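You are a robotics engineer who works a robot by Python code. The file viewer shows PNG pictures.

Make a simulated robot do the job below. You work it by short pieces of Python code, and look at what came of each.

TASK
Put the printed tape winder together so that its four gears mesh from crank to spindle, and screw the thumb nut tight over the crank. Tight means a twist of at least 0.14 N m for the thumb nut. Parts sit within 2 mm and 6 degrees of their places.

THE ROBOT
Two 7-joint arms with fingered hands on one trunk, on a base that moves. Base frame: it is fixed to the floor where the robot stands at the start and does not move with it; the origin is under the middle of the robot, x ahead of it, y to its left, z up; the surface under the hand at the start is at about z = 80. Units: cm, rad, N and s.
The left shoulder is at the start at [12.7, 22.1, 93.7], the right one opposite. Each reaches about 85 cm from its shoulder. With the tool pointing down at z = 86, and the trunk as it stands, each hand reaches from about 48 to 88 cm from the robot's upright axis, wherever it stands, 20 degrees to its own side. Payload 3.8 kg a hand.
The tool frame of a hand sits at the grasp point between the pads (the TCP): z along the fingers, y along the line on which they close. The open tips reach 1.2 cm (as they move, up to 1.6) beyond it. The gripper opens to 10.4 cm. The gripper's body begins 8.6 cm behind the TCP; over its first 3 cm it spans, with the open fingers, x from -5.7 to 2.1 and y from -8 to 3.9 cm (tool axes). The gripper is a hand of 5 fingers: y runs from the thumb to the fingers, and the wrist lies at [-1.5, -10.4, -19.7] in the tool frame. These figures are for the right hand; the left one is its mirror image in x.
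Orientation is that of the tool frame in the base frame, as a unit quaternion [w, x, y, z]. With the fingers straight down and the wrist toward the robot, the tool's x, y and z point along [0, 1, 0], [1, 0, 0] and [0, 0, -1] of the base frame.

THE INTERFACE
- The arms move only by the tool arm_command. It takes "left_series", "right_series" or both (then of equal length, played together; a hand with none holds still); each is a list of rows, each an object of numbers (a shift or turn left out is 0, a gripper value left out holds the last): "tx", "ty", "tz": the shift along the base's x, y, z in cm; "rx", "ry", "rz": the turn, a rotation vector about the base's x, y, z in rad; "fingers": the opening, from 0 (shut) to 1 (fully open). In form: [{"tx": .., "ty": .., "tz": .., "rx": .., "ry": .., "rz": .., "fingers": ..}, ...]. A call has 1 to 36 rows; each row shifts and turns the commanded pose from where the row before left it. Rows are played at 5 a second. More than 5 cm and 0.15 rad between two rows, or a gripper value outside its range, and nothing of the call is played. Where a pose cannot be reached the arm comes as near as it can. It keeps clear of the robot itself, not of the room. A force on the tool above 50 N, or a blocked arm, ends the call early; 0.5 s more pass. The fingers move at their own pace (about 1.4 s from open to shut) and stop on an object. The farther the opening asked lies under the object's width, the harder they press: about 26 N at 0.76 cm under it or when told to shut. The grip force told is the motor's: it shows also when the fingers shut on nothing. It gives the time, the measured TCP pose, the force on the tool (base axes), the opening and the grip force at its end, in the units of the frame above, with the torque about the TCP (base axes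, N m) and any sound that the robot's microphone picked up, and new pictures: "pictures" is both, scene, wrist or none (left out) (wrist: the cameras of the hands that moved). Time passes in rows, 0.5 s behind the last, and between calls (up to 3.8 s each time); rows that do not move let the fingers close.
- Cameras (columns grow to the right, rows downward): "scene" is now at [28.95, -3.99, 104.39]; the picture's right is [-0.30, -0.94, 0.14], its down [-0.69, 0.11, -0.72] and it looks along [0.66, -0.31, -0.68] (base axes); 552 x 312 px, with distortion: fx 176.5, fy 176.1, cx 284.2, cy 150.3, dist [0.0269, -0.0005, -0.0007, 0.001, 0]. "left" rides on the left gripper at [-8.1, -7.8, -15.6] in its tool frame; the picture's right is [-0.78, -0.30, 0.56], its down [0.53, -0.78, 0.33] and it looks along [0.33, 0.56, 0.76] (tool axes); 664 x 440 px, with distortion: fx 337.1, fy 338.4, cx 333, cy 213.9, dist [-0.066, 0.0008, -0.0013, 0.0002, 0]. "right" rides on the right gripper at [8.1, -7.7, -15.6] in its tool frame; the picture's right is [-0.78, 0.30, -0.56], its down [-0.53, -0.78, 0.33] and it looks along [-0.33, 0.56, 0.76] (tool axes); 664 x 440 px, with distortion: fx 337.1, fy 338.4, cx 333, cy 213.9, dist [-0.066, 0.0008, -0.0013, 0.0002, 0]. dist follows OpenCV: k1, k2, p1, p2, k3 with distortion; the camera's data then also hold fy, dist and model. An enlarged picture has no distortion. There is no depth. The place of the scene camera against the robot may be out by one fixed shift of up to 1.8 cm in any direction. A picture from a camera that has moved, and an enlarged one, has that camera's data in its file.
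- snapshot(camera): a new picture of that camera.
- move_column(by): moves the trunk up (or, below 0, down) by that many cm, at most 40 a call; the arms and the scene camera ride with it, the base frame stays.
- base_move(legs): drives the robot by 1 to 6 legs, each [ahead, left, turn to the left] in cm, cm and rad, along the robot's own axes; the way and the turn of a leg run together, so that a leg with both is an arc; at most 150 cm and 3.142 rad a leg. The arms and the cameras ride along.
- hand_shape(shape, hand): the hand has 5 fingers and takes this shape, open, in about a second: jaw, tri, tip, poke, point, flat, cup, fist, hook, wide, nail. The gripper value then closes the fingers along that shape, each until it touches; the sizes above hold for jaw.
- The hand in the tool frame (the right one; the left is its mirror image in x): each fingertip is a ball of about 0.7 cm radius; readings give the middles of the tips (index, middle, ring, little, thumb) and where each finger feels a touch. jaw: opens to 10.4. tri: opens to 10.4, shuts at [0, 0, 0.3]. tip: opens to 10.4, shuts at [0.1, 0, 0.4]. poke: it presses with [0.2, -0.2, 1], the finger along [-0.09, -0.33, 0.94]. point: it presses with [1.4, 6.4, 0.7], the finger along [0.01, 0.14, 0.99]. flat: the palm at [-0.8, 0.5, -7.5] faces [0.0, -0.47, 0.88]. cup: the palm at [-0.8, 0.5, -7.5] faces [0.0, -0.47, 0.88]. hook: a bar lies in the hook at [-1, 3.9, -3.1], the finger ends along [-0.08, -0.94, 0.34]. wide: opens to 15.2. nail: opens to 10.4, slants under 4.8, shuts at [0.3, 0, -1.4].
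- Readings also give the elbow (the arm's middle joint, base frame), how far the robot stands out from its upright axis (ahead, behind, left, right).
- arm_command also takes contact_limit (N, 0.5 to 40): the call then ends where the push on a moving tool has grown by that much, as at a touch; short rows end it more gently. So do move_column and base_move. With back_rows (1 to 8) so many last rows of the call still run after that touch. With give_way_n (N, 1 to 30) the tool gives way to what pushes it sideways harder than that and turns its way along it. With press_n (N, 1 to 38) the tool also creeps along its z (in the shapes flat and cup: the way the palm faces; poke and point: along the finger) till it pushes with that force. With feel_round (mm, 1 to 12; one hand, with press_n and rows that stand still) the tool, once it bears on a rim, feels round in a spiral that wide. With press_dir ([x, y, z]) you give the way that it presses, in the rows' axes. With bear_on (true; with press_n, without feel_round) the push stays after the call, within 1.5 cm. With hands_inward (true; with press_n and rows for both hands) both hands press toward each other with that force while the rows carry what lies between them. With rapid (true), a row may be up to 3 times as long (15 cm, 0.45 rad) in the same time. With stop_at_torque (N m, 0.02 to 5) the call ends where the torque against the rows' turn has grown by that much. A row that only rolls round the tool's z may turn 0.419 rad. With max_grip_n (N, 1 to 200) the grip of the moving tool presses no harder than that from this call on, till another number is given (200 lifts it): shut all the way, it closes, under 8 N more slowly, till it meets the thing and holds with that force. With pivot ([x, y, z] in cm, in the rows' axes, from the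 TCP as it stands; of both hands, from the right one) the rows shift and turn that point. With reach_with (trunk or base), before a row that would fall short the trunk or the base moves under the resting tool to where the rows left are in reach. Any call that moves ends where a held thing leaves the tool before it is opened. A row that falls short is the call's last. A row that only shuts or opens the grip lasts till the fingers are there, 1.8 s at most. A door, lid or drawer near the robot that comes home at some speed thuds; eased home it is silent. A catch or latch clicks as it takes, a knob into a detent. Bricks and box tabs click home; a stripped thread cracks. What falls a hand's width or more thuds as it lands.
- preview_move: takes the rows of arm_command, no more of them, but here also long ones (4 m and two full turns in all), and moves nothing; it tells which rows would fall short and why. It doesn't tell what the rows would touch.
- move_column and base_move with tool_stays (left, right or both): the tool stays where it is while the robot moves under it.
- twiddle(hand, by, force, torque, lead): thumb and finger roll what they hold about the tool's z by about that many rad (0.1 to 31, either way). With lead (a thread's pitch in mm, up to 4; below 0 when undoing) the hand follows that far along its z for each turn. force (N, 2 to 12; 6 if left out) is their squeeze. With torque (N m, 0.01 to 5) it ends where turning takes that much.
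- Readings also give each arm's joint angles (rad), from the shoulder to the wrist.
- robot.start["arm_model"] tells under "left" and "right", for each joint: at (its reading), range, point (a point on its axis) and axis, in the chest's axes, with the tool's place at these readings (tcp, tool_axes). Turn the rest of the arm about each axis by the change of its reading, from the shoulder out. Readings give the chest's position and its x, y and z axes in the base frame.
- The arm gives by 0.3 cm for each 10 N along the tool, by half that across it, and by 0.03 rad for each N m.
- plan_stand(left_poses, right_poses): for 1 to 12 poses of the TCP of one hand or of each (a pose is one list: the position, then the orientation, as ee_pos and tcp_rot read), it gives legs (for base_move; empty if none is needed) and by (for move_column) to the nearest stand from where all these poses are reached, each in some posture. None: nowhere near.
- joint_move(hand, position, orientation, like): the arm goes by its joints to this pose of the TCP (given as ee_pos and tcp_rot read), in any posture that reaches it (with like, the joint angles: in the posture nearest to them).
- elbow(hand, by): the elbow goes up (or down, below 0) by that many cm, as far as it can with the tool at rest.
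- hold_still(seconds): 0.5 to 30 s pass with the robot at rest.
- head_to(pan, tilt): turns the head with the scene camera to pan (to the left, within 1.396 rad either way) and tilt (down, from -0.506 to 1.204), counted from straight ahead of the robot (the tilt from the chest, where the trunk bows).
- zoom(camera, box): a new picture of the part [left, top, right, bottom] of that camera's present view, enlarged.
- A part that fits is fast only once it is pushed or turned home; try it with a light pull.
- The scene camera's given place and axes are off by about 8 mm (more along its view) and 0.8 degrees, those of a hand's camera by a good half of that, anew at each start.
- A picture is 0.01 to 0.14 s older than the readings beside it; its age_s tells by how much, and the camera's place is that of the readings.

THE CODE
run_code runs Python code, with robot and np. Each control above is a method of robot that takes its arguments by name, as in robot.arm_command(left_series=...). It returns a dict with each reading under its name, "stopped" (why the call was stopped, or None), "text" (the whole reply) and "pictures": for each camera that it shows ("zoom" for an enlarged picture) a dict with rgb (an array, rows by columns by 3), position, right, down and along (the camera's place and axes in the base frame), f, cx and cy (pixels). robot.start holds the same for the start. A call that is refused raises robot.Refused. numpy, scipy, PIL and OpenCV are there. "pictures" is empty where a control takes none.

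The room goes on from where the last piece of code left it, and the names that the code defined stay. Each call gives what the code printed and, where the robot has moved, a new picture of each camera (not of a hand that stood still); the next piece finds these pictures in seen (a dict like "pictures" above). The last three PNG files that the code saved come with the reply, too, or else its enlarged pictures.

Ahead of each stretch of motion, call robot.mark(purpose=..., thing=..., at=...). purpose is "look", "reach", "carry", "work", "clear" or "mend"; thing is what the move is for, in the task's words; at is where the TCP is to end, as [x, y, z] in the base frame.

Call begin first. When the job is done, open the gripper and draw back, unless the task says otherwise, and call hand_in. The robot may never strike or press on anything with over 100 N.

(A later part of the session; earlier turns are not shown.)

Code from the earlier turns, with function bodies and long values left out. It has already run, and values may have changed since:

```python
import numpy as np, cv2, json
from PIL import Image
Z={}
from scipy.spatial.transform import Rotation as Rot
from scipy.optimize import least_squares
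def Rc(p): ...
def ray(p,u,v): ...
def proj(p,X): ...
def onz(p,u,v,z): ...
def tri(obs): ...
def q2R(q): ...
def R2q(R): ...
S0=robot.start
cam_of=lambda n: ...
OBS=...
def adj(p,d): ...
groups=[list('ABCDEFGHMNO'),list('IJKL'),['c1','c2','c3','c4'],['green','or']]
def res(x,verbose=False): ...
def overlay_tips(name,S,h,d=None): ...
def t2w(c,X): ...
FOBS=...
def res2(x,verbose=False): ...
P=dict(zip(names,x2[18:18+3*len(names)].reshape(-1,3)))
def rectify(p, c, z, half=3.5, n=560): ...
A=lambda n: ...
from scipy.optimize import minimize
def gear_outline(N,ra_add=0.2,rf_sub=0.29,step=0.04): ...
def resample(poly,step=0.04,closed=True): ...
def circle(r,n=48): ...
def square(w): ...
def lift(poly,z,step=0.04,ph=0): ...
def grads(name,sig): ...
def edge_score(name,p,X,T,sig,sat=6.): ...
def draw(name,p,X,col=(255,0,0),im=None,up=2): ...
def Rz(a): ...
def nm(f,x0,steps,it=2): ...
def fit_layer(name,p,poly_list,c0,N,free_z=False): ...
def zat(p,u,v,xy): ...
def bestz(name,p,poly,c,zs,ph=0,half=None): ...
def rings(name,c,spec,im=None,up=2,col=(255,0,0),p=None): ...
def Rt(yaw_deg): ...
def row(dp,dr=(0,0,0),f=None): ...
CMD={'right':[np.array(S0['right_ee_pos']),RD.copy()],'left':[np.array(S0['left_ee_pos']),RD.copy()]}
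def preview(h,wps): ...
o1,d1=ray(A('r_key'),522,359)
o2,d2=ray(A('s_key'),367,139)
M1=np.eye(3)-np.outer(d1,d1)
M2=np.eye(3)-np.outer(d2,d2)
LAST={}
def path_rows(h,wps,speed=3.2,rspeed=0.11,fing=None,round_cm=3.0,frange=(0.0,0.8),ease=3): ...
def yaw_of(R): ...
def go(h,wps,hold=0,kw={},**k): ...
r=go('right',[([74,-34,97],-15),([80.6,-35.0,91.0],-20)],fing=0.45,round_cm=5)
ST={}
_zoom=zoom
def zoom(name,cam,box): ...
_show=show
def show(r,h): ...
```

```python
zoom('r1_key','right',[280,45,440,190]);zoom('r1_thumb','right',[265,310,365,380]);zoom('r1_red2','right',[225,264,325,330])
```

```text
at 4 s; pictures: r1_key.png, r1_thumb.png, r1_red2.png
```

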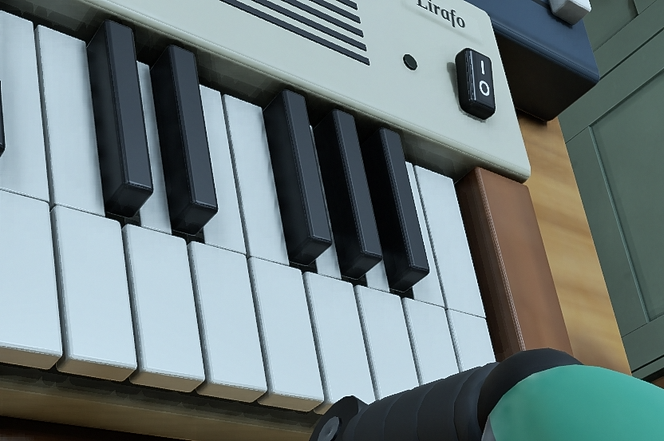

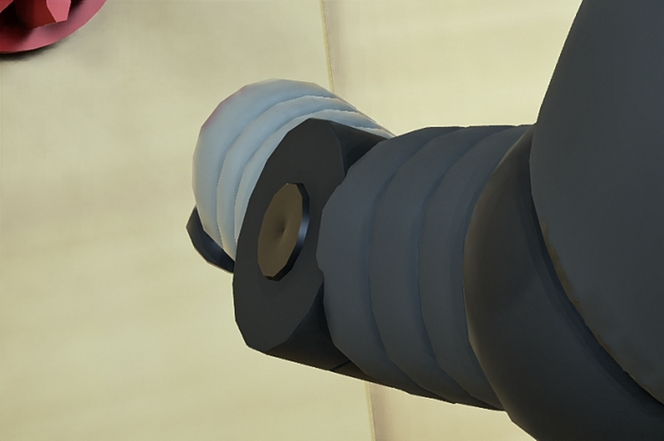

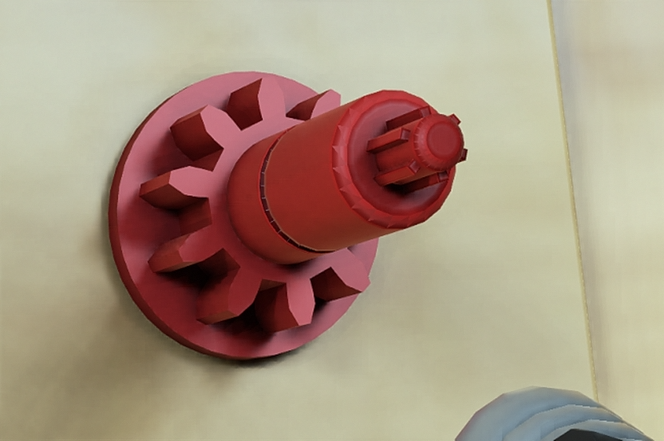

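```python
cam_of=lambda n: {'z1':'s','z2':'r','z3':'l'}.get(n,n[0])
def posekey(n): return (cam_of(n),)+tuple(np.round(Z[n]['position'],2))
def adjc(p,d,e=None):
    q=dict(p);R0=Rc(p);M=R0@Rot.from_rotvec(d[3:]).as_matrix();pos=np.array(p['position'])+R0@d[:3]
    if e is not None: pos=pos+e[:3];M=Rot.from_rotvec(e[3:]).as_matrix()@M
    q['position']=pos;q['right'],q['down'],q['along']=M.T;return q
# nominal camera-in-tool (mean of the readings so far)
def cam_in_tool(h):
    ps=[];Rs=[];seen_=set()
    for n in Z:
        if cam_of(n)==h[0] and posekey(n) not in seen_:
            seen_.add(posekey(n));R=q2R(ST[n][h+'_tcp_rot']);ps.append(R.T@(Z[n]['position']-np.array(ST[n][h+'_ee_pos'])));Rs.append(R.T@Rc(Z[n]))
    return np.array(ps),Rs
OBS['red']+=[('r1_red2',444,139),('s1_tips',273,191)]
OBS['led']=[('r_key',512.5,94),('r1_key',410,62),('s_key',215.5,45)]
OBS['O_']=[('r_key',568,128),('r1_key',485,88.5)]
OBS['brown']=[('r_key',549,182),('r1_key',476,166)]
OBS['bcorner']=[('r_red',505,180),('r1_tips',76,261)]
OBS['key1']=[('r_key',351,163),('r1_key',246,254)]
OBS['key2']=[('r_key',493,262),('r1_key',445,309)]
OBS['key3']=[('r_key',230,81),('r1_key',51,204)]
OBS['C']=OBS['C'][:1]+[('s_cornerL',182.5,102.5)]
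# fingertip observations: (picture, hand, finger index, u, v, sigma px)
TOBS=[('r_tips','right',0,144,219,6),('r_tips','right',1,240,292,5),('r_tips','right',2,352,343,5),('r_thumb','right',4,240,270,10),
('l_tips','left',0,520,178,6),('l_tips','left',1,419,257,5),('l_tips','left',2,303,311,5),('l_thumb','left',4,410,268,10),
('r1_tips','right',0,224,251,5),('r1_tips','right',1,364,339,5),('r1_thumb','right',4,272,160,7),
('s1_tips','right',0,279.5,103,2.5),('s1_tips','right',4,304,134,3)]
PINS={n:FOBS[n] for n in ('pinI1','pinI2','pinT')}
def tipw(n,h,i):
    S=ST[n];return q2R(S[h+'_tcp_rot'])@np.array(S[h+'_fingertips'][i])+np.array(S[h+'_ee_pos'])
EXTRA=[]
def run_ba(verbose=True):
    global P,DC,EP
    names=list(OBS);keys=sorted({posekey(im) for n in names for im,_,_ in OBS[n]}|{posekey(t[0]) for t in TOBS});pn=list(PINS)
    n1=18+6*len(keys);n2=n1+3*len(names)
    def unpack(x):
        return {'s':x[0:6],'r':x[6:12],'l':x[12:18]},dict(zip(keys,x[18:n1].reshape(-1,6))),dict(zip(names,x[n1:n2].reshape(-1,3))),dict(zip(pn,x[n2:].reshape(-1,3)))
    def res(x,vb=False):
        d,e,P,F=unpack(x);r=[];C={}
        def cam(im):
            if im not in C: C[im]=adjc(Z[im],d[cam_of(im)],e[posekey(im)])
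            return C[im]
        for n in names:
            for im,u,v in OBS[n]:
                q=proj(cam(im),P[n])[0]-[u,v];r+=list(q/1.2)
                if vb and np.abs(q).max()>2: print(n,im,q)
        for im,h,i,u,v,sg in TOBS:
            q=proj(cam(im),tipw(im,h,i))[0]-[u,v];r+=list(q/sg)
            if vb: print('tip',im,i,q)
        for n in pn:
            for im,u,v in PINS[n][2]: r+=list((proj(cam(im),t2w(im[0],F[n]))[0]-[u,v])/6)
        for g in groups:
            zz=np.array([P[n][2] for n in g]);r+=list((zz-zz.mean())/0.02)
        for fnc in EXTRA: r+=list(fnc(P))
        r+=list(d['s'][:3]/1.2)+list(d['s'][3:]/0.012)
        for c in 'rl': r+=list(d[c][:3]/0.5)+list(d[c][3:]/0.007)
        for k in keys: r+=list(e[k][:3]/0.03)+list(e[k][3:]/0.0008)
        return np.array(r)
    x0=np.r_[np.zeros(n1),np.concatenate([P[n] if n in P else tri(OBS[n])[0] for n in names]),np.concatenate([PINS[n][0] for n in pn])]
    if 'DC' in globals(): x0[:18]=np.r_[DC['s'],DC['r'],DC['l']]
    sol=least_squares(res,x0,loss='soft_l1',max_nfev=60);DC,EP,P,_=unpack(sol.x)
    if verbose:
        res(sol.x,True);print('cost',sol.cost)
        cov=np.linalg.inv(sol.jac.T@sol.jac);sd=np.sqrt(np.diag(cov))
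        for i,c in enumerate('srl'): print(c,DC[c][:3],np.degrees(DC[c][3:]),'sd',sd[6*i:6*i+3],np.degrees(sd[6*i+3:6*i+6]))
        for k in keys: print(k[0],np.array(k[1:]),EP[k][:3],np.degrees(EP[k][3:]))
def A(n): return adjc(Z[n],DC[cam_of(n)],EP.get(posekey(n)))
run_ba()
for n in ('red','or','green','blue','P1','P2','P3','P4','nut','hand','bcorner','pin'): print(n,P[n])
print([np.linalg.norm((P[a]-P[b])[:2]) for a,b in (('P1','P2'),('P2','P3'),('P3','P4'))])
def overlay_tips(name,h,im=None,up=1):
    p=A(name)
    if im is None: im=cv2.resize(Z[name]['rgb'],None,fx=up,fy=up,interpolation=cv2.INTER_CUBIC)
    for i in range(5):
        t=tipw(name,h,i);uv=proj(p,t)[0]*up;r=0.7*up*p['f']/((t-p['position'])@p['along'])
        cv2.circle(im,(int(uv[0]),int(uv[1])),int(r),(255,0,0),1)
    return im
def tile(ims,fn='ov.png',cols=2):
    H=max(i.shape[0] for i in ims);W=max(i.shape[1] for i in ims);rows_=-(-len(ims)//cols);o=np.zeros((H*rows_,W*min(cols,len(ims)),3),np.uint8)
    for k,i in enumerate(ims): o[k//cols*H:k//cols*H+i.shape[0],k%cols*W:k%cols*W+i.shape[1]]=i
    Image.fromarray(o).save(fn)
tile([overlay_tips(n,'right') for n in ('r1_tips','r1_thumb','s1_tips','r_tips')])
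```

```text
led r_key [-2.333 -2.575]
led r1_key [0.706 3.771]
tip r_tips 0 [-6.714  3.79 ]
tip r_tips 1 [ 3.777 -1.904]
tip r_tips 2 [1.039 7.745]
tip r_thumb 4 [ 5.827 -0.818]
tip l_tips 0 [-2.013  8.263]
tip l_tips 1 [ 5.768 -0.359]
tip l_tips 2 [-3.006 -0.926]
tip l_thumb 4 [-12.646 -29.339]
tip r1_tips 0 [ -2.359 -13.637]
tip r1_tips 1 [-9.149 -4.483]
tip r1_thumb 4 [ 5.366 20.791]
tip s1_tips 0 [-2.999  0.405]
tip s1_tips 4 [-0.278 -0.667]
cost 34.333955163913124
s [ 0.488 -0.176  0.684] [-0.342 -0.157 -0.379] sd [0.135 0.179 0.113] [0.18  0.131 0.111]
r [ 0.377 -0.51  -0.13 ] [ 0.128 -0.065  0.032] sd [0.059 0.075 0.111] [0.148 0.122 0.144]
l [-0.496  0.201  0.903] [-0.323  0.204  0.554] sd [0.098 0.092 0.145] [0.201 0.227 0.13 ]
l [ 47.46   0.81 118.84] [ 0.001  0.002 -0.001] [ 0.001  0.005 -0.002]
r [ 44.79 -23.04 120.88] [ 0.005 -0.016  0.008] [-0.015 -0.013  0.003]
r [ 75.92 -24.63 106.6 ] [ 0.001  0.017 -0.007] [ 0.02   0.006 -0.002]
s [ 28.95  -3.99 104.39] [ 0.001 -0.001  0.003] [-0.005 -0.008  0.   ]
s [ 28.97  -3.99 104.34] [-0.001  0.001 -0.004] [0.005 0.009 0.001]
red [ 81.275 -35.177  86.422]
or [ 54.131 -41.104  83.192]
green [71.128 -3.5   83.187]
blue [ 63.723 -15.179  83.035]
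P1 [52.802 -6.866 87.728]
P2 [ 53.544 -10.544  85.876]
P3 [ 54.288 -14.528  84.942]
P4 [ 54.906 -18.001  84.546]
nut [63.914 11.556 82.654]
hand [60.213  5.685 84.962]
bcorner [ 87.223 -38.911  81.096]
pin [ 55.667 -22.185  87.849]
[np.float64(3.751875667763525), np.float64(4.052820456495389), np.float64(3.5271926348616147)]
at 4 s; pictures: ov.png
```

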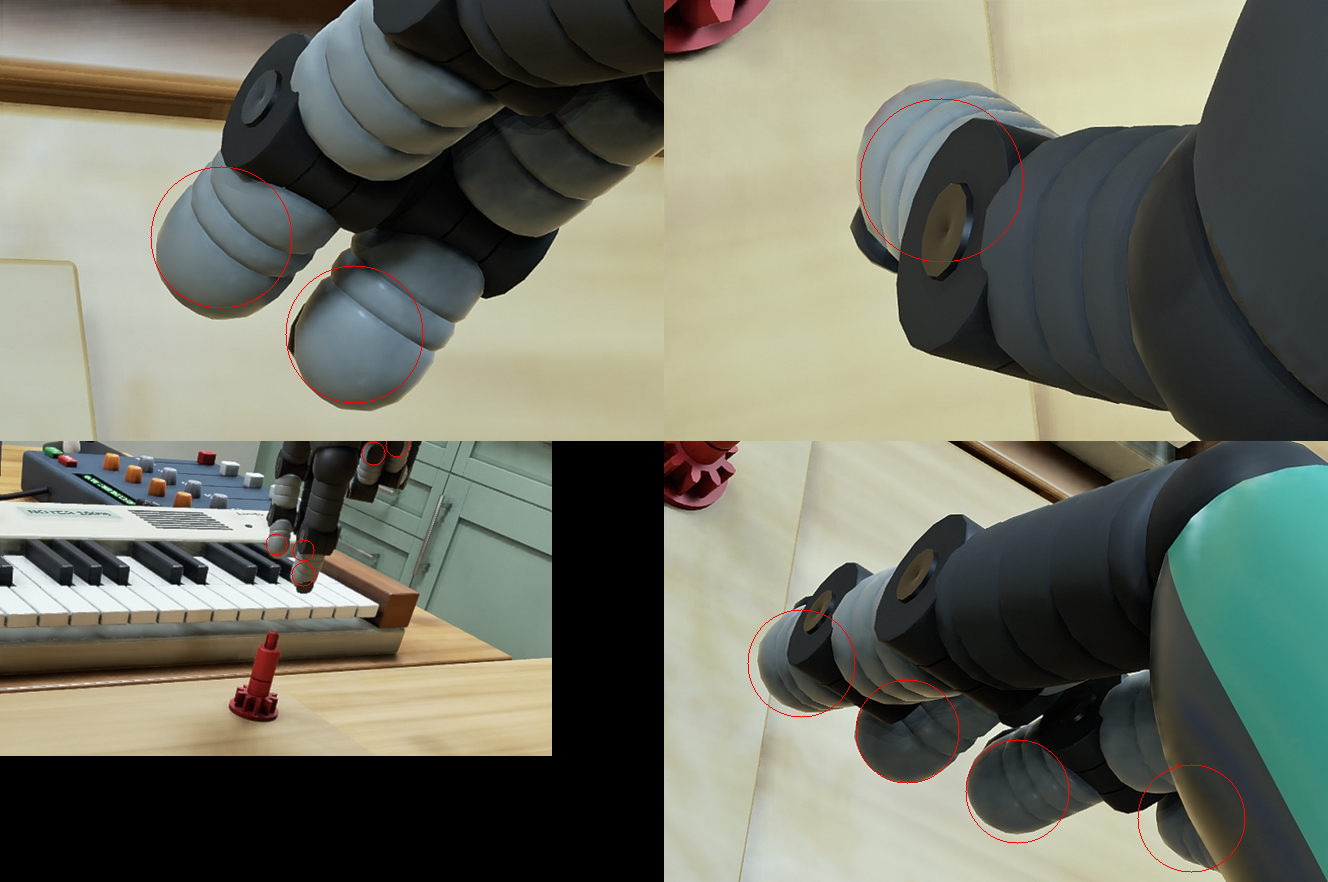

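```python
def vis_half(X,c,p,front=True):
    v=(np.array(p['position'])[:2]-c[:2]);v/=np.linalg.norm(v);return ((X[:,:2]-c[:2])@v)
def red_score(x,names,sig):
    c=np.array([x[0],x[1],0]);s=0
    for n in names:
        p=A(n)
        for poly,z,mode in ((gear_outline(10),x[2]+x[4],1),(circle(x[5]),x[2],2),(circle(x[5]),x[2]+x[6],0)):
            X,T=lift(poly,z,0.04,x[3]);X=X+c;h=vis_half(X,c,p)
            m={0:h>-0.9,1:h>-0.6,2:h>0.4}[mode];s+=edge_score(n,p,X[m],T[m],sig)/m.sum()
    return s
best=max((red_score([81.27,-35.18,81.25,ph,h,1.68,0.22],['r1_red2','r_red'],3),ph,h) for ph in np.arange(0,.63,.04) for h in (1.1,1.2,1.3,1.4))
xr=[81.27,-35.18,81.25,best[1],best[2],1.68,0.22]
for sig in (3,1.5): xr,fv=nm(lambda x:-red_score(x,['r1_red2','r_red'],sig),xr,[.04,.04,.05,.03,.05,.03,.04])
print(xr,fv)
ims=[]
for n in ('r1_red2','r_red'):
    c=np.array([xr[0],xr[1],0]);X=np.vstack([lift(pl,z,0.05,xr[3])[0]+c for pl,z in ((gear_outline(10),xr[2]+xr[4]),(circle(xr[5]),xr[2]),(circle(xr[5]),xr[2]+xr[6]),(circle(.75),xr[2]+4.1),(circle(.75),xr[2]+2.1),(circle(.15),P['red'][2]))])
    ims.append(draw(n,A(n),X,(0,255,255),up=1))
tile(ims)
```

```text
[ 81.258 -35.152  81.206   0.259   1.25    1.705   0.301] -4.699443031937294
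at 4 s; pictures: ov.png
```

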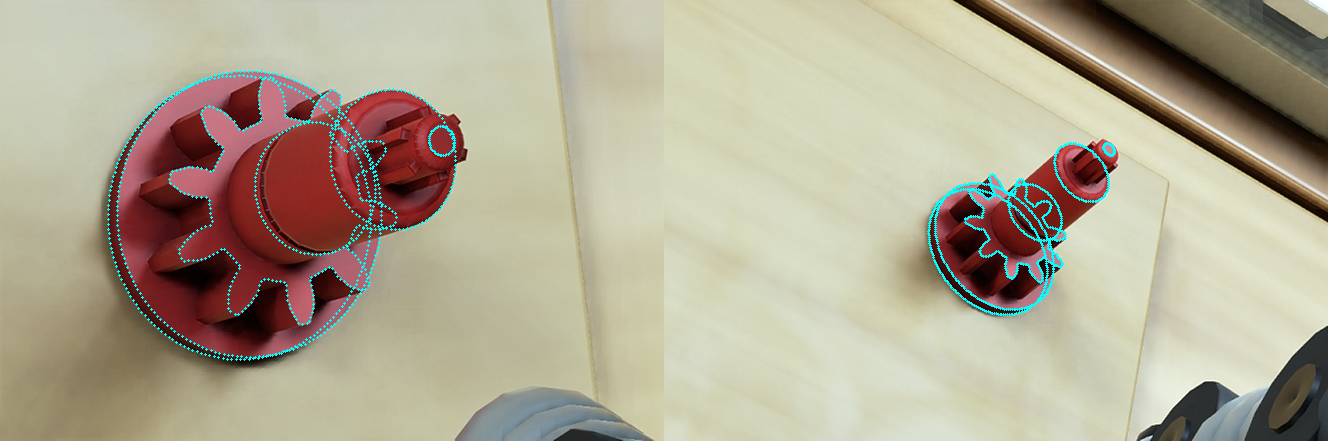

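```python
r=go('right',[([81.19,-35.13,88.5],-20),([81.19,-35.13,84.15],-20)],fing=0.3,speed=2.2,frange=(0.3,1))
zoom('r2_red','right',[255,200,375,320]);zoom('s2_red','scene',[288,50,348,92])
print(cam_in_tool('right')[0])
```

```text
t 5.8 stopped None | pos [81.16, -35.04, 84.13] cmd [ 81.19 -35.13  84.15] yaw -20.0/-20.0 z [ 0.001 -0.004 -1.   ] F [0.7, 0.1, -0.3] T [-0.04, 0.02, -0.02] w 2.89 grip 0.1
   tips [[0.85, 2.16, 0.43], [-0.85, 2.25, 0.39], [-2.52, -0.71, -5.57], [-3.67, -0.79, -6.24], [-0.01, -2.33, 0.23]] q [2.032, 0.553, -1.204, 0.747, -2.157, 1.279, -2.63] {}
[[  8.284  -7.809 -15.547]
 [  8.126  -7.864 -15.509]
 [  8.043  -7.77  -15.458]]
at 6 s; pictures: scene, right, r2_red.png, s2_red.png
```

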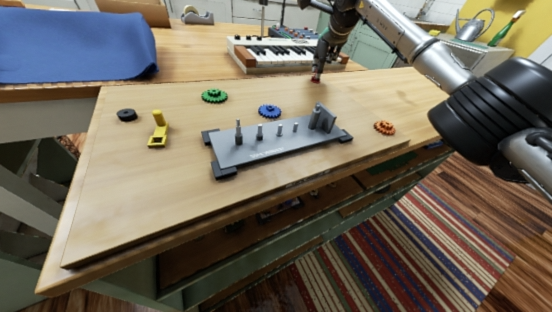

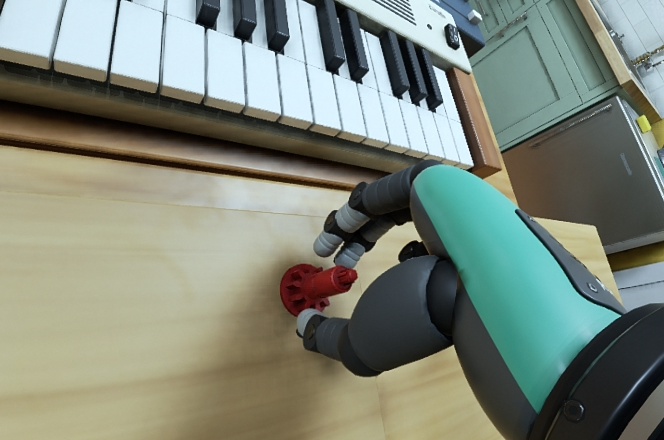

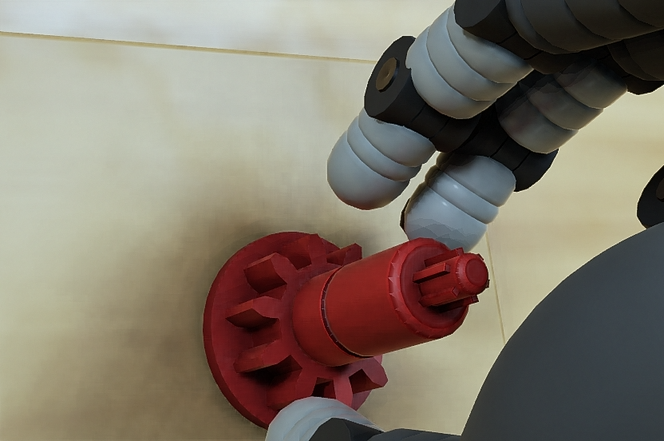

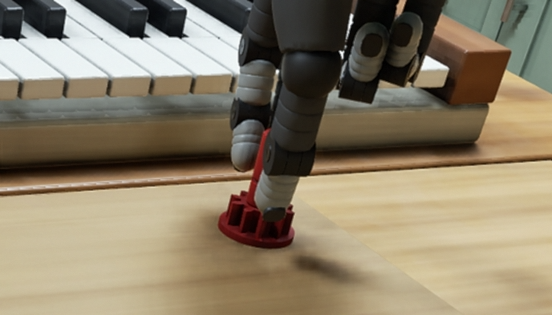

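```python
MODEL={}
def mk(layers):
    Xs,Ts=zip(*[lift(pl,z,0.04,ph) for pl,z,ph in layers]);return np.vstack(Xs),np.vstack(Ts),np.concatenate([np.full(len(x),i) for i,x in enumerate(Xs)])
MODEL['red']=mk([(gear_outline(10),1.22,0),(circle(1.7),0.0,0),(circle(1.7),0.24,0),(circle(.75),2.05,0),(circle(.75),4.0,0),(circle(.15),5.2,0)])
im=draw('r2_red',A('r2_red'),MODEL['red'][0]@Rz(xr[3]).T+[xr[0],xr[1],81.24],(0,255,255),up=2)
im=overlay_tips('r2_red','right',im,up=2)
Image.fromarray(im).save('ov.png')
im=draw('s2_red',A('s2_red'),MODEL['red'][0][::3]@Rz(xr[3]).T+[xr[0],xr[1],81.24],(0,255,255),up=2)
Image.fromarray(overlay_tips('s2_red','right',im,up=2)).save('ov2.png')
for i in (0,1,4): print(tipw('r2_red','right',i))
```

```text
[ 83.481 -34.98   83.701]
[ 82.985 -36.608  83.748]
[ 78.967 -34.255  83.895]
at 6 s; pictures: ov.png, ov2.png
```

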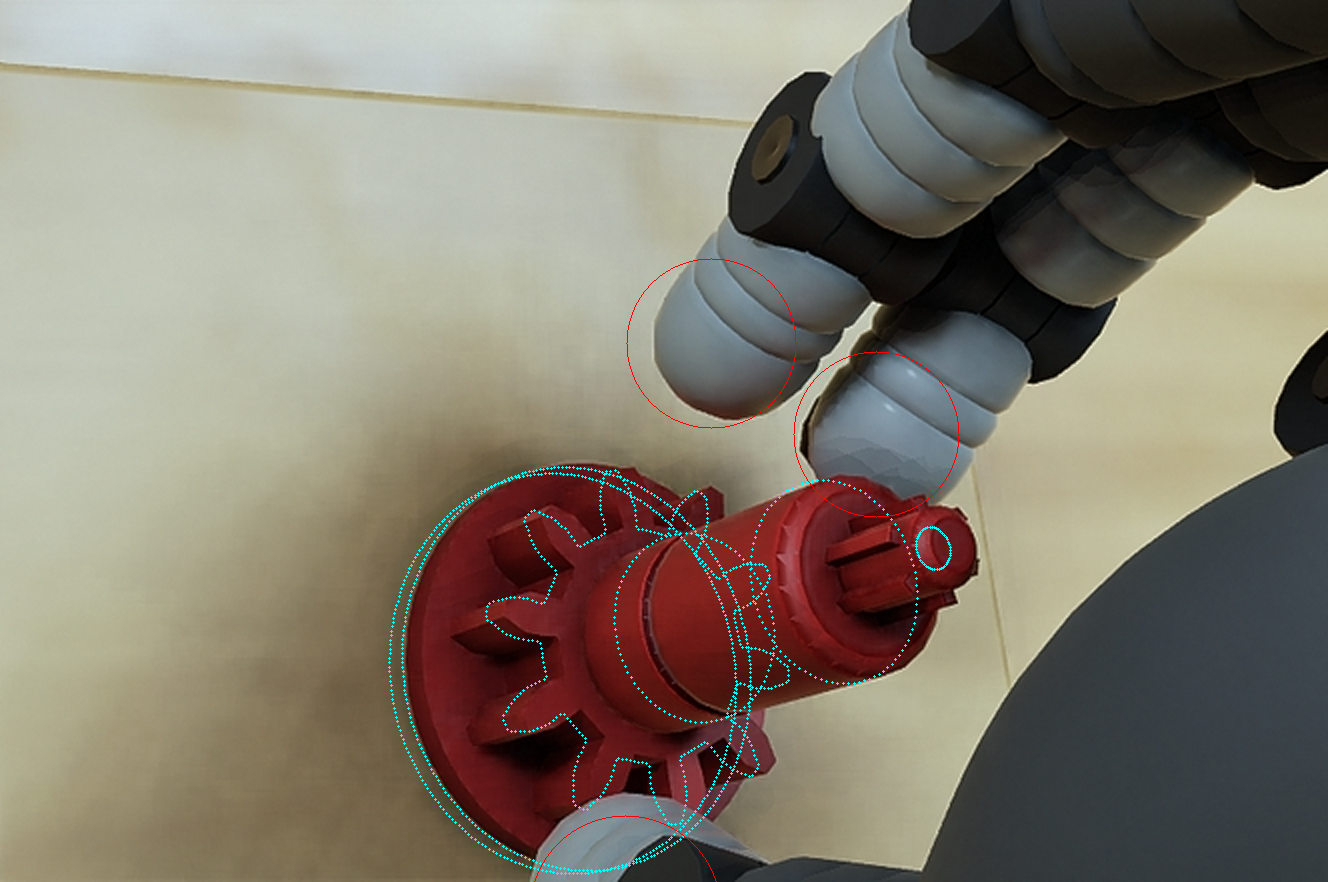

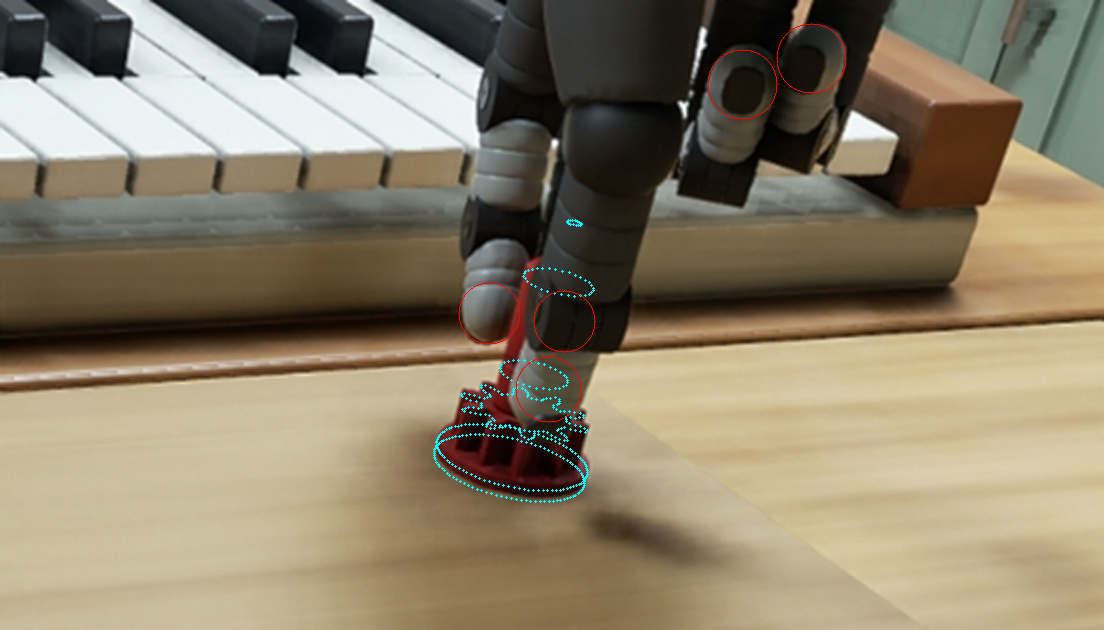

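```python
def grip(h,f,n=None,rows=1,**kw):
    if n is not None: kw['max_grip_n']=n
    r=robot.arm_command(**{h+'_series':[row([0,0,0],f=f)]*rows},**kw);show(r,h);return r
r=grip('right',0.0,10)
print([l for l in r['text'].split('\n') if 'touch' in l or 'sound' in l])
zoom('r3_red','right',[262,225,372,325]);zoom('s3_red','scene',[288,50,348,92])
```

```text
t 7.0 stopped None | pos [81.11, -35.03, 84.14] cmd [ 81.19 -35.13  84.15] yaw -20.0/-20.0 z [ 0.001 -0.004 -1.   ] F [0.3, 0.0, -0.1] T [0.02, -0.02, 0.02] w 0.8 grip 6.9
   tips [[0.84, 0.85, 0.37], [-0.82, 1.02, 0.39], [-2.52, -0.71, -5.57], [-3.67, -0.79, -6.24], [-0.01, -1.53, 0.35]] q [2.032, 0.555, -1.204, 0.752, -2.157, 1.281, -2.627] {'left_mean force': [-0.04, -0.05, -0.32], 'right_mean force': [-0.1, 0.06, 0.25], 'right_touch': [[0.39, 0.48, 0.44], [-0.46, 0.49, 0.35], None, None, [-0.11, -0.78, 0.31]]}
['right_touch: [[0.39, 0.48, 0.44], [-0.46, 0.49, 0.35], -, -, [-0.11, -0.78, 0.31]]']
at 7 s; pictures: scene, right, r3_red.png, s3_red.png
```

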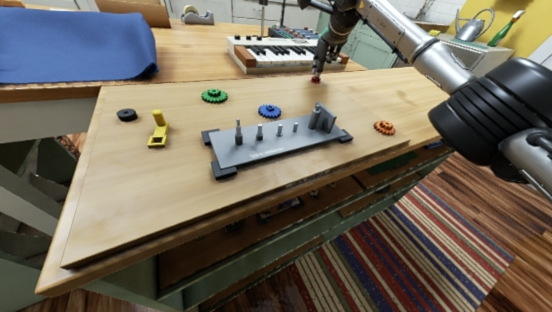

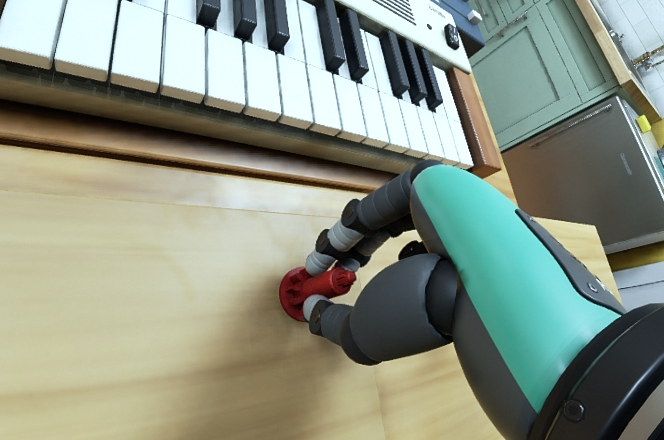

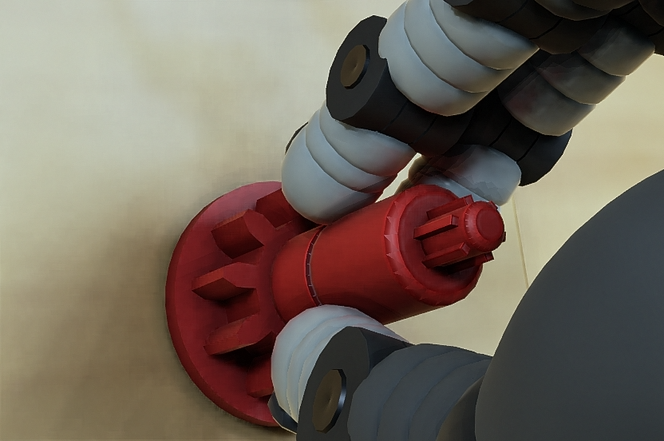

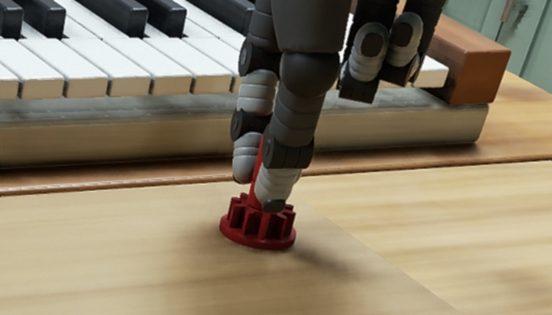

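```python
zoom('r3_ring','right',[370,220,450,280]);zoom('s3_ring','scene',[310,35,355,75])
S=LAST['right'];R=q2R(S['right_tcp_rot']);p=np.array(S['right_ee_pos'])
ims=[]
for n in ('r3_ring','s3_ring'):
    im=overlay_tips(n,'right',up=1)
    for y in (0,1,2,3):
        for z in (-2,-3,-4):
            uv=proj(A(n),R@[-2.6,y,z]+p)[0];cv2.circle(im,(int(uv[0]),int(uv[1])),2,(0,255,255),-1);cv2.putText(im,f'{y},{z}',(int(uv[0])+3,int(uv[1])),0,0.33,(255,255,0),1)
    ims.append(im)
tile(ims)
```

```text
at 7 s; pictures: r3_ring.png, s3_ring.png, ov.png
```

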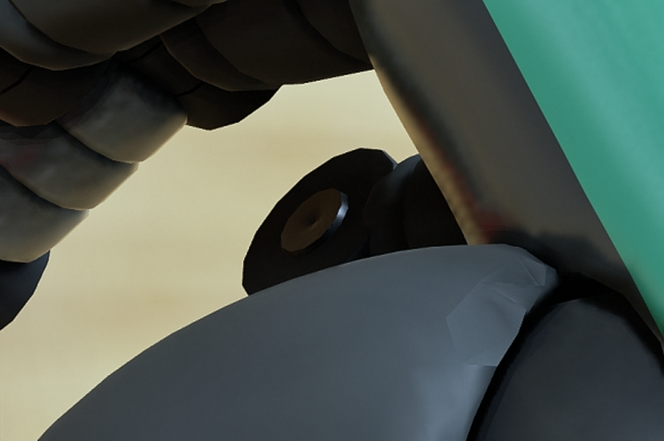

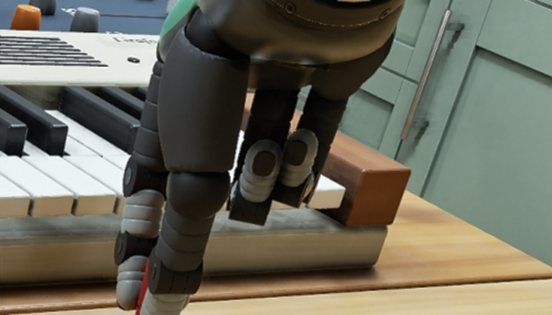

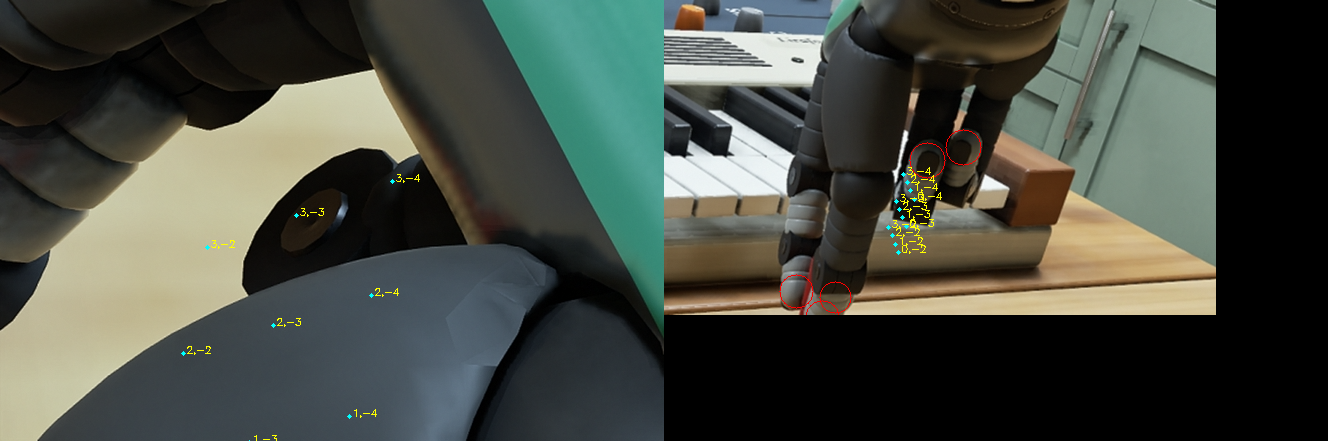

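```python
robot.mark(purpose='carry',thing='red spindle gear',at=[54.98,-17.97,85.4])
r=go('right',[([80.9,-35.0,89.5],-20),([62,-19.5,91.5],15),([54.98,-17.97,90.3],20),([54.98,-17.97,88.2],20)],kw=dict(max_grip_n=12))
zoom('r4_red','right',[240,225,380,345]);zoom('s4_red','scene',[270,95,330,142])
```

```text
t 10.3 stopped None | pos [54.89, -18.04, 88.2] cmd [ 54.98 -17.97  88.2 ] yaw 19.8/20.0 z [-0.005 -0.004 -1.   ] F [-0.3, -0.5, -1.0] T [-0.01, 0.01, 0.05] w 0.57 grip 12.2
   tips [[0.84, 0.85, 0.37], [-0.87, 0.79, 0.42], [-2.6, -0.48, -6.49], [-3.68, -0.54, -7.1], [-0.16, -1.24, 0.31]] q [1.899, 1.1, -1.004, 2.107, -1.749, 1.489, -2.519] {'right_touch': [[0.58, 0.64, 0.37], [-0.46, 0.51, 0.4], None, None, [-0.01, -0.72, 0.32]]}
at 12 s; pictures: scene, right, r4_red.png, s4_red.png
```

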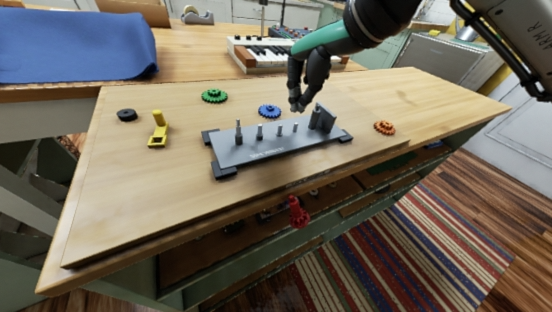

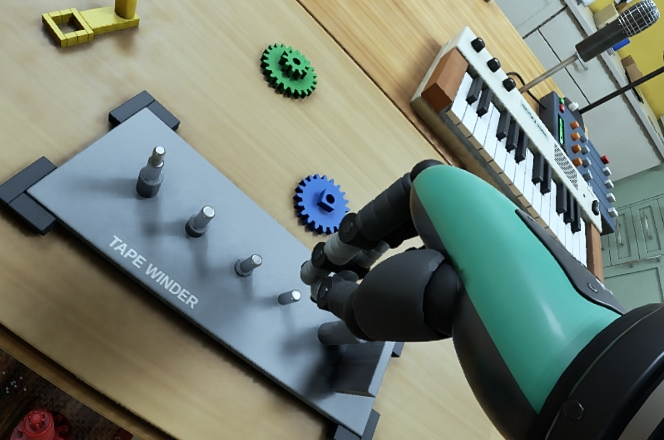

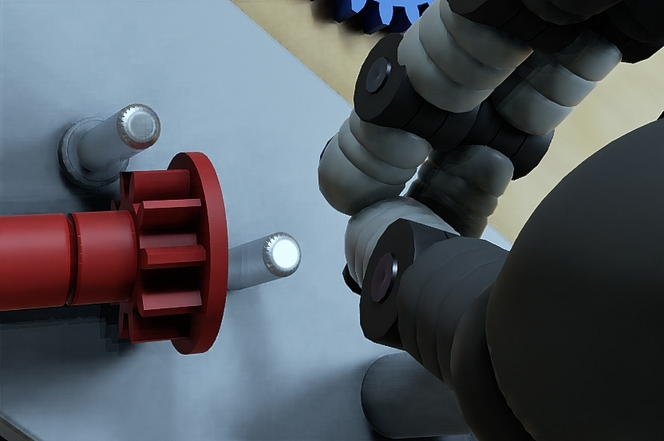

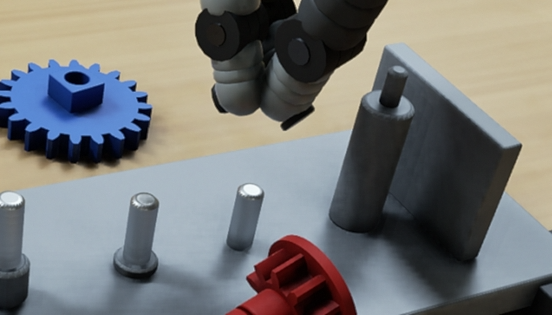

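```python
print(r['text'])
s=robot.snapshot(camera='scene');print(s['text']);Z['s5']=s['pictures']['scene'];ST['s5']=LAST['any']
Image.fromarray(cv2.resize(Z['s5']['rgb'],None,fx=2,fy=2,interpolation=cv2.INTER_CUBIC)).save('ov.png')
s=robot.snapshot(camera='right');Z['r5']=s['pictures']['right'];ST['r5']=LAST['any'];Image.fromarray(Z['r5']['rgb']).save('ov2.png')
s=robot.snapshot(camera='left');Z['l5']=s['pictures']['left'];ST['l5']=LAST['any'];Image.fromarray(Z['l5']['rgb']).save('ov3.png')
```

```text
clock: 10.3
left_ee_pos: [55.22, 9.07, 103.31]
left_tcp_rot: [0.0, 0.707, 0.707, 0.0]
left_wrist_force: [0.9, -0.5, -0.3]
left_ft_torque: [0.04, -0.01, 0.0]
left_gripper_width: 10.4
left_grip_force: 0.2
left_shape: jaw
left_fingertips: [[-0.54, 5.75, 0.3], [1.06, 5.83, 0.42], [2.8, 6.0, 0.01], [4.24, 5.64, -1.92], [-0.03, -5.83, 0.19]]
left_joint angles: [2.238, 0.524, -0.944, 1.721, 1.253, -2.011, 1.014]
left_elbow: [37.82, 34.78, 101.78]
right_ee_pos: [54.89, -18.04, 88.2]
right_tcp_rot: [-0.001, 0.575, 0.818, -0.003]
right_wrist_force: [-0.3, -0.5, -1.0]
right_ft_torque: [-0.01, 0.01, 0.05]
right_gripper_width: 0.57
right_grip_force: 12.2
right_shape: tri
right_fingertips: [[0.84, 0.85, 0.37], [-0.87, 0.79, 0.42], [-2.6, -0.48, -6.49], [-3.68, -0.54, -7.1], [-0.16, -1.24, 0.31]]
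right_touch: [[0.58, 0.64, 0.37], [-0.46, 0.51, 0.4], -, -, [-0.01, -0.72, 0.32]]
right_joint angles: [1.899, 1.1, -1.004, 2.107, -1.749, 1.489, -2.519]
right_elbow: [28.27, -46.74, 93.49]
right joints allow a turn about the tool's z of: [4.712, -0.349]
trunk travel left (down, up): [-5.0, 40.6]
robot x, y, heading: [0.02, 0.27, 0.0]
stands out: [62.8, 31.7, 42.4, 54.5]
chest position: [9.16, -0.15, 95.26]
chest axes: [[0.9094, 0.0, -0.416], [0.0, 1.0, 0.0], [0.416, 0.0, 0.9094]]
head pan, tilt: [-0.339, 0.353]
taken
at 16 s; pictures: ov.png, ov2.png, ov3.png
```

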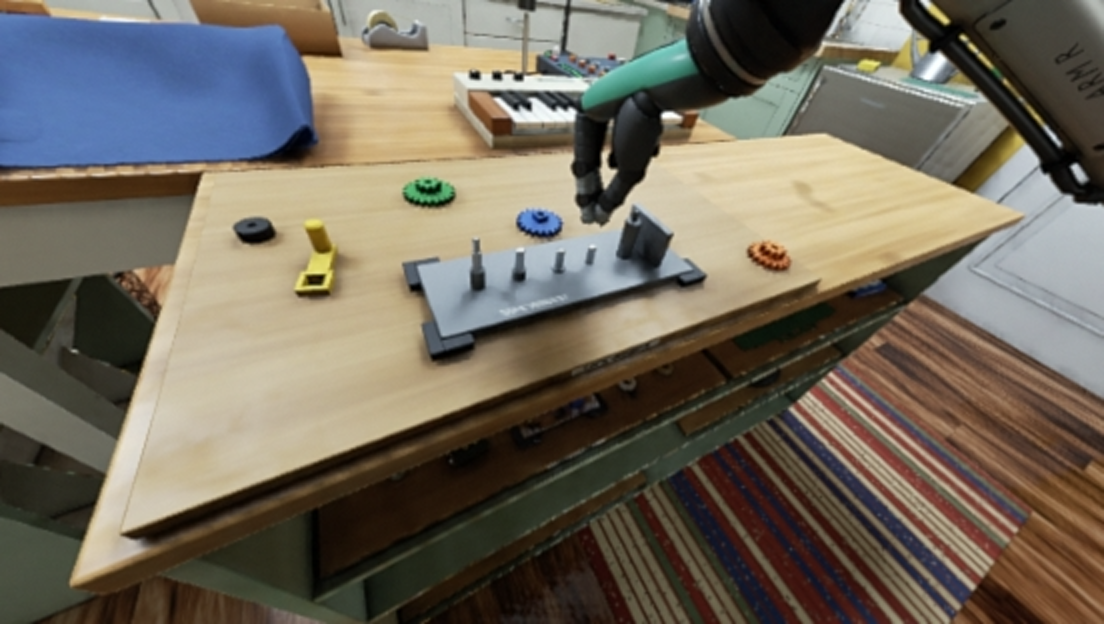

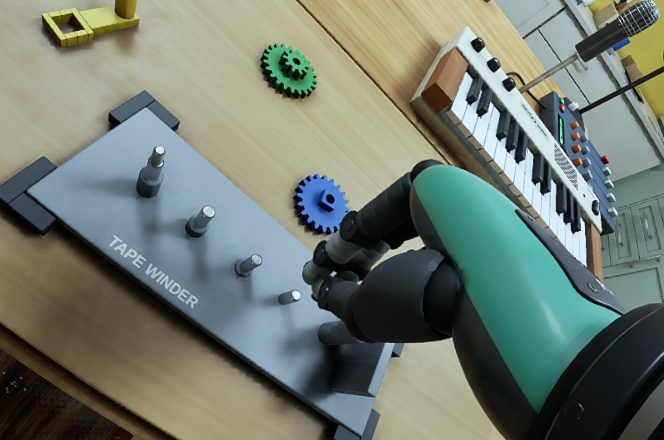

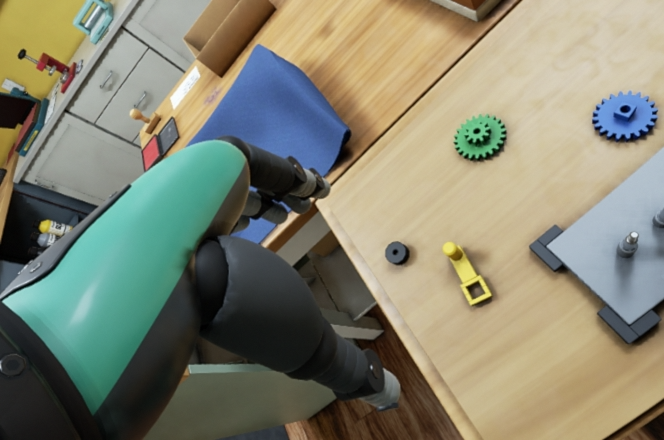

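```python
robot.mark(purpose='mend',thing='red spindle gear',at=[54.98,-17.97,88.2])
r=robot.head_to(pan=-0.2,tilt=1.15);LAST['any']=r
Z['s6']=r['pictures']['scene'];ST['s6']=r
print({k:v for k,v in Z['s6'].items() if k!='rgb'});print([l for l in r['text'].split('\n') if 'sound' in l or 'head' in l])
Image.fromarray(cv2.resize(Z['s6']['rgb'],None,fx=2.5,fy=2.5,interpolation=cv2.INTER_CUBIC)).save('ov.png')
```

```text
{'position': array([21.7 , -1.44, 98.83]), 'right': array([-0.182, -0.98 ,  0.083]), 'down': array([-0.983,  0.183,  0.   ]), 'along': array([-0.015, -0.082, -0.997]), 'f': 176.5, 'cx': 284.2, 'cy': 150.3, 'fy': 176.1, 'dist': array([ 0.027, -0.001, -0.001,  0.001,  0.   ]), 'model': 'radial', 'age_s': 0.076}
['robot x, y, heading: [0.02, 0.27, 0.0]', 'head pan, tilt: [-0.202, 1.15]']
at 18 s; pictures: scene, ov.png
```

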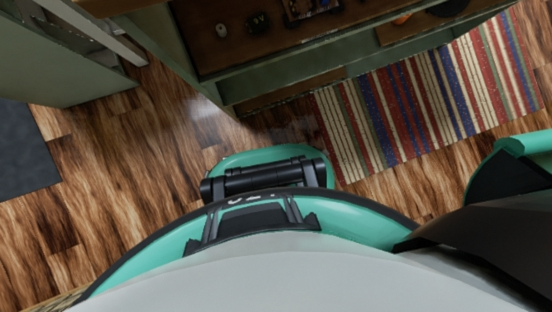

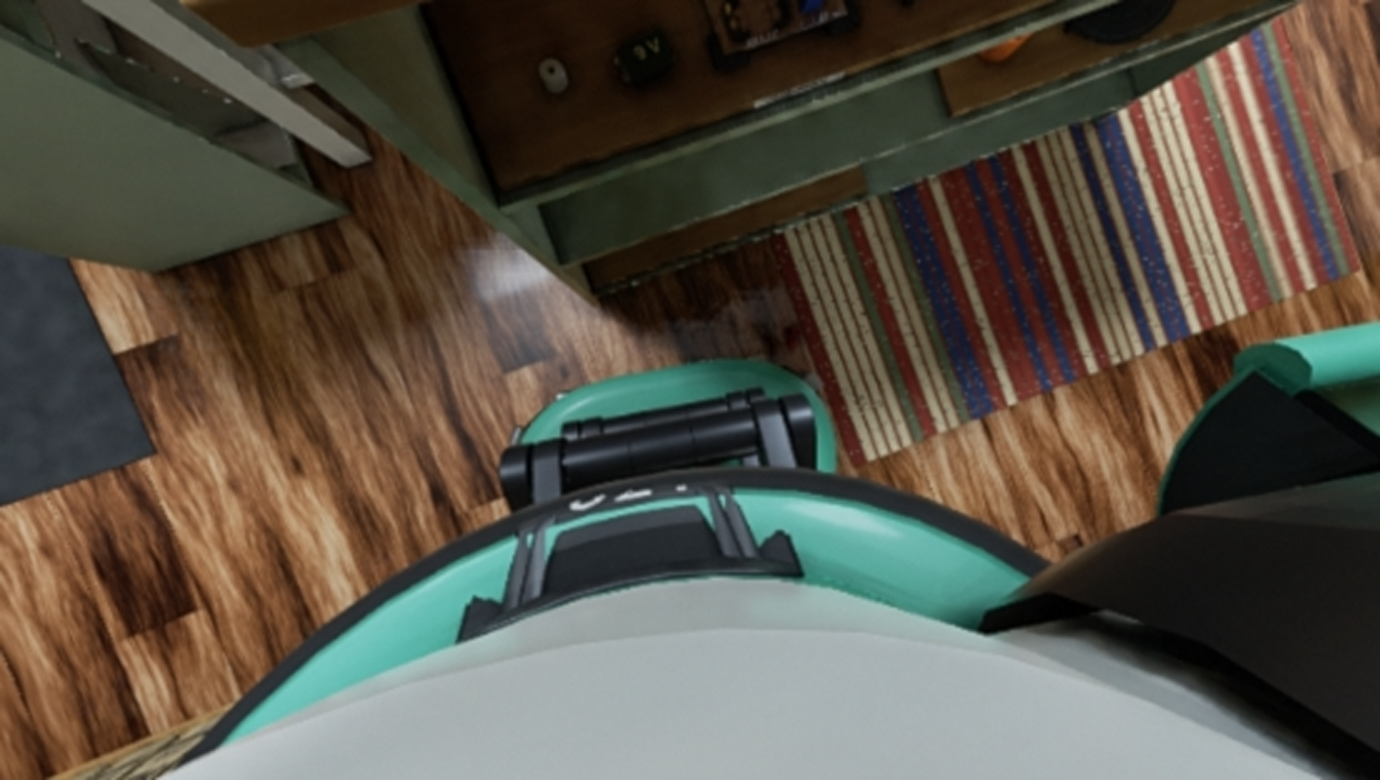

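```python
zoom('s6_a','scene',[285,108,345,156]);zoom('s6_b','scene',[190,90,370,200])
print(onz(A('s6'),316,133,0.8))
for u,v in ((238,120),(310,92),(345,186),(290,144),(332,165)): print(u,v,onz(A('s6'),u,v,0))
```

```text
[ 26.166 -28.95    0.8  ]
238 120 [40.488 12.241  0.   ]
310 92 [ 49.45  -29.767   0.   ]
345 186 [ -6.584 -40.43    0.   ]
290 144 [ 22.647 -13.531   0.   ]
332 165 [  6.656 -35.096   0.   ]
at 21 s; pictures: s6_a.png, s6_b.png
```

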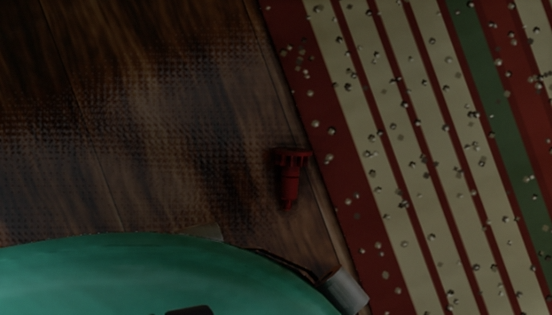

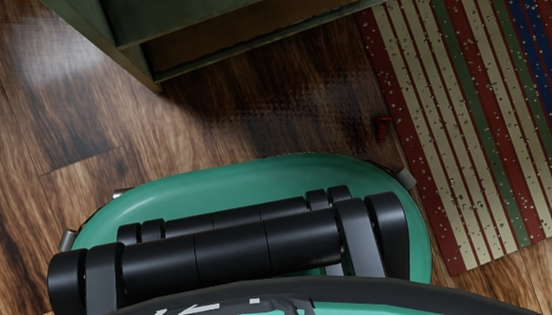

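```python
AM=S0['arm_model']
def fk(h,q,full=False):
    m=AM[h];R=np.eye(3);t=np.zeros(3);pts=[]
    for a,p,ax,qi in zip(m['at'],m['point'],m['axis'],q):
        p=np.array(p);ax=np.array(ax)/np.linalg.norm(ax);pts.append(R@p+t)
        Ri=Rot.from_rotvec(ax*(qi-a)).as_matrix();t=t+R@(p-Ri@p);R=R@Ri
    out=(R@np.array(m['tcp'])+t,R@np.array(m['tool_axes']).T)
    return out+(np.array(pts),) if full else out
def chest(r): return np.array(r['chest position']),np.array(r['chest axes']).T
cp,cR=chest(LAST['any'])
p,R=fk('right',LAST['any']['right_joint angles']);print(cR@p+cp,LAST['any']['right_ee_pos'])
rng=np.array(AM['right']['range'])
rs=np.random.RandomState(0)
for k in range(3):
    o=minimize(lambda q:(cR@fk('right',q)[0]+cp)[2],rs.uniform(rng[:,0],rng[:,1]),bounds=rng);p,R,pts=fk('right',o.x,True);print(o.fun,o.x,cR@p+cp,(cR@R)[:,2],cR@pts[1]+cp)
def tiltR(yaw,tilt): # tilt about tool x so that the wrist comes over the TCP
    return Rt(yaw)@Rot.from_rotvec([np.radians(tilt),0,0]).as_matrix()
print(tiltR(0,28)@[-1.5,-10.4,-19.7])
for z in (1.5,3,4,6,10,15):
    for tl in (28,):
        try:
            s=robot.plan_stand(right_poses=[[26,-29,z]+[float(v) for v in R2q(tiltR(0,tl))]]);print(z,tl,s['text'])
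        except Exception as e: print(z,tl,'ref',e)
```

```text
[ 54.93  -18.132  88.204] [54.89, -18.03, 88.22]
8.98026133847253 [ 0.467 -0.093  1.957  0.191 -2.356  0.224 -0.023] [ 12.746 -22.26    8.98 ] [-0.402 -0.247 -0.882] [ 12.746 -22.26   93.626]
26.42134062234871 [ 2.967  2.566 -2.566  0.413 -1.482  0.633  1.915] [ -4.476 -61.299  26.421] [-0.415  0.225 -0.882] [ 12.746 -22.26   93.626]
16.025356835075613 [ 2.967  2.566  2.472  0.898 -2.064 -0.11   2.258] [  0.201 -36.628  16.025] [-0.337 -0.33  -0.882] [ 12.746 -22.26   93.626]
[ 0.066 -1.5   22.277]
1.5 28 legs: None
by: None
3 28 legs: None
by: None
4 28 legs: None
by: None
6 28 legs: None
by: None
10 28 legs: None
by: None
15 28 legs: [[7.5, 0.0, 0.0]]
by: 0.0
at 26 s; pictures: scene
```

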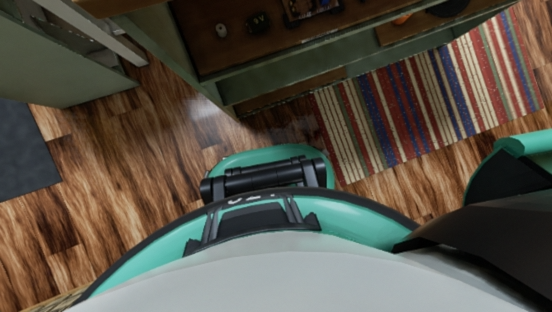

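```python
import time;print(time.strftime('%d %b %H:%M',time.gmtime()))
for z in (12,10,8,6):
    out=[]
    for yaw in (-135,-90,-45,0,45,90,180):
        for tl in (20,33):
            s=robot.plan_stand(right_poses=[[26,-29,z]+[float(v) for v in R2q(tiltR(yaw,tl))]])
            if s['legs'] is not None: out.append((yaw,tl,s['legs'],s['by']))
    print(z,out)
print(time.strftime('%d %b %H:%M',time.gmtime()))
```

```text
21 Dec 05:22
12 []
10 []
8 []
6 []
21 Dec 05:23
at 47 s; pictures: scene
```

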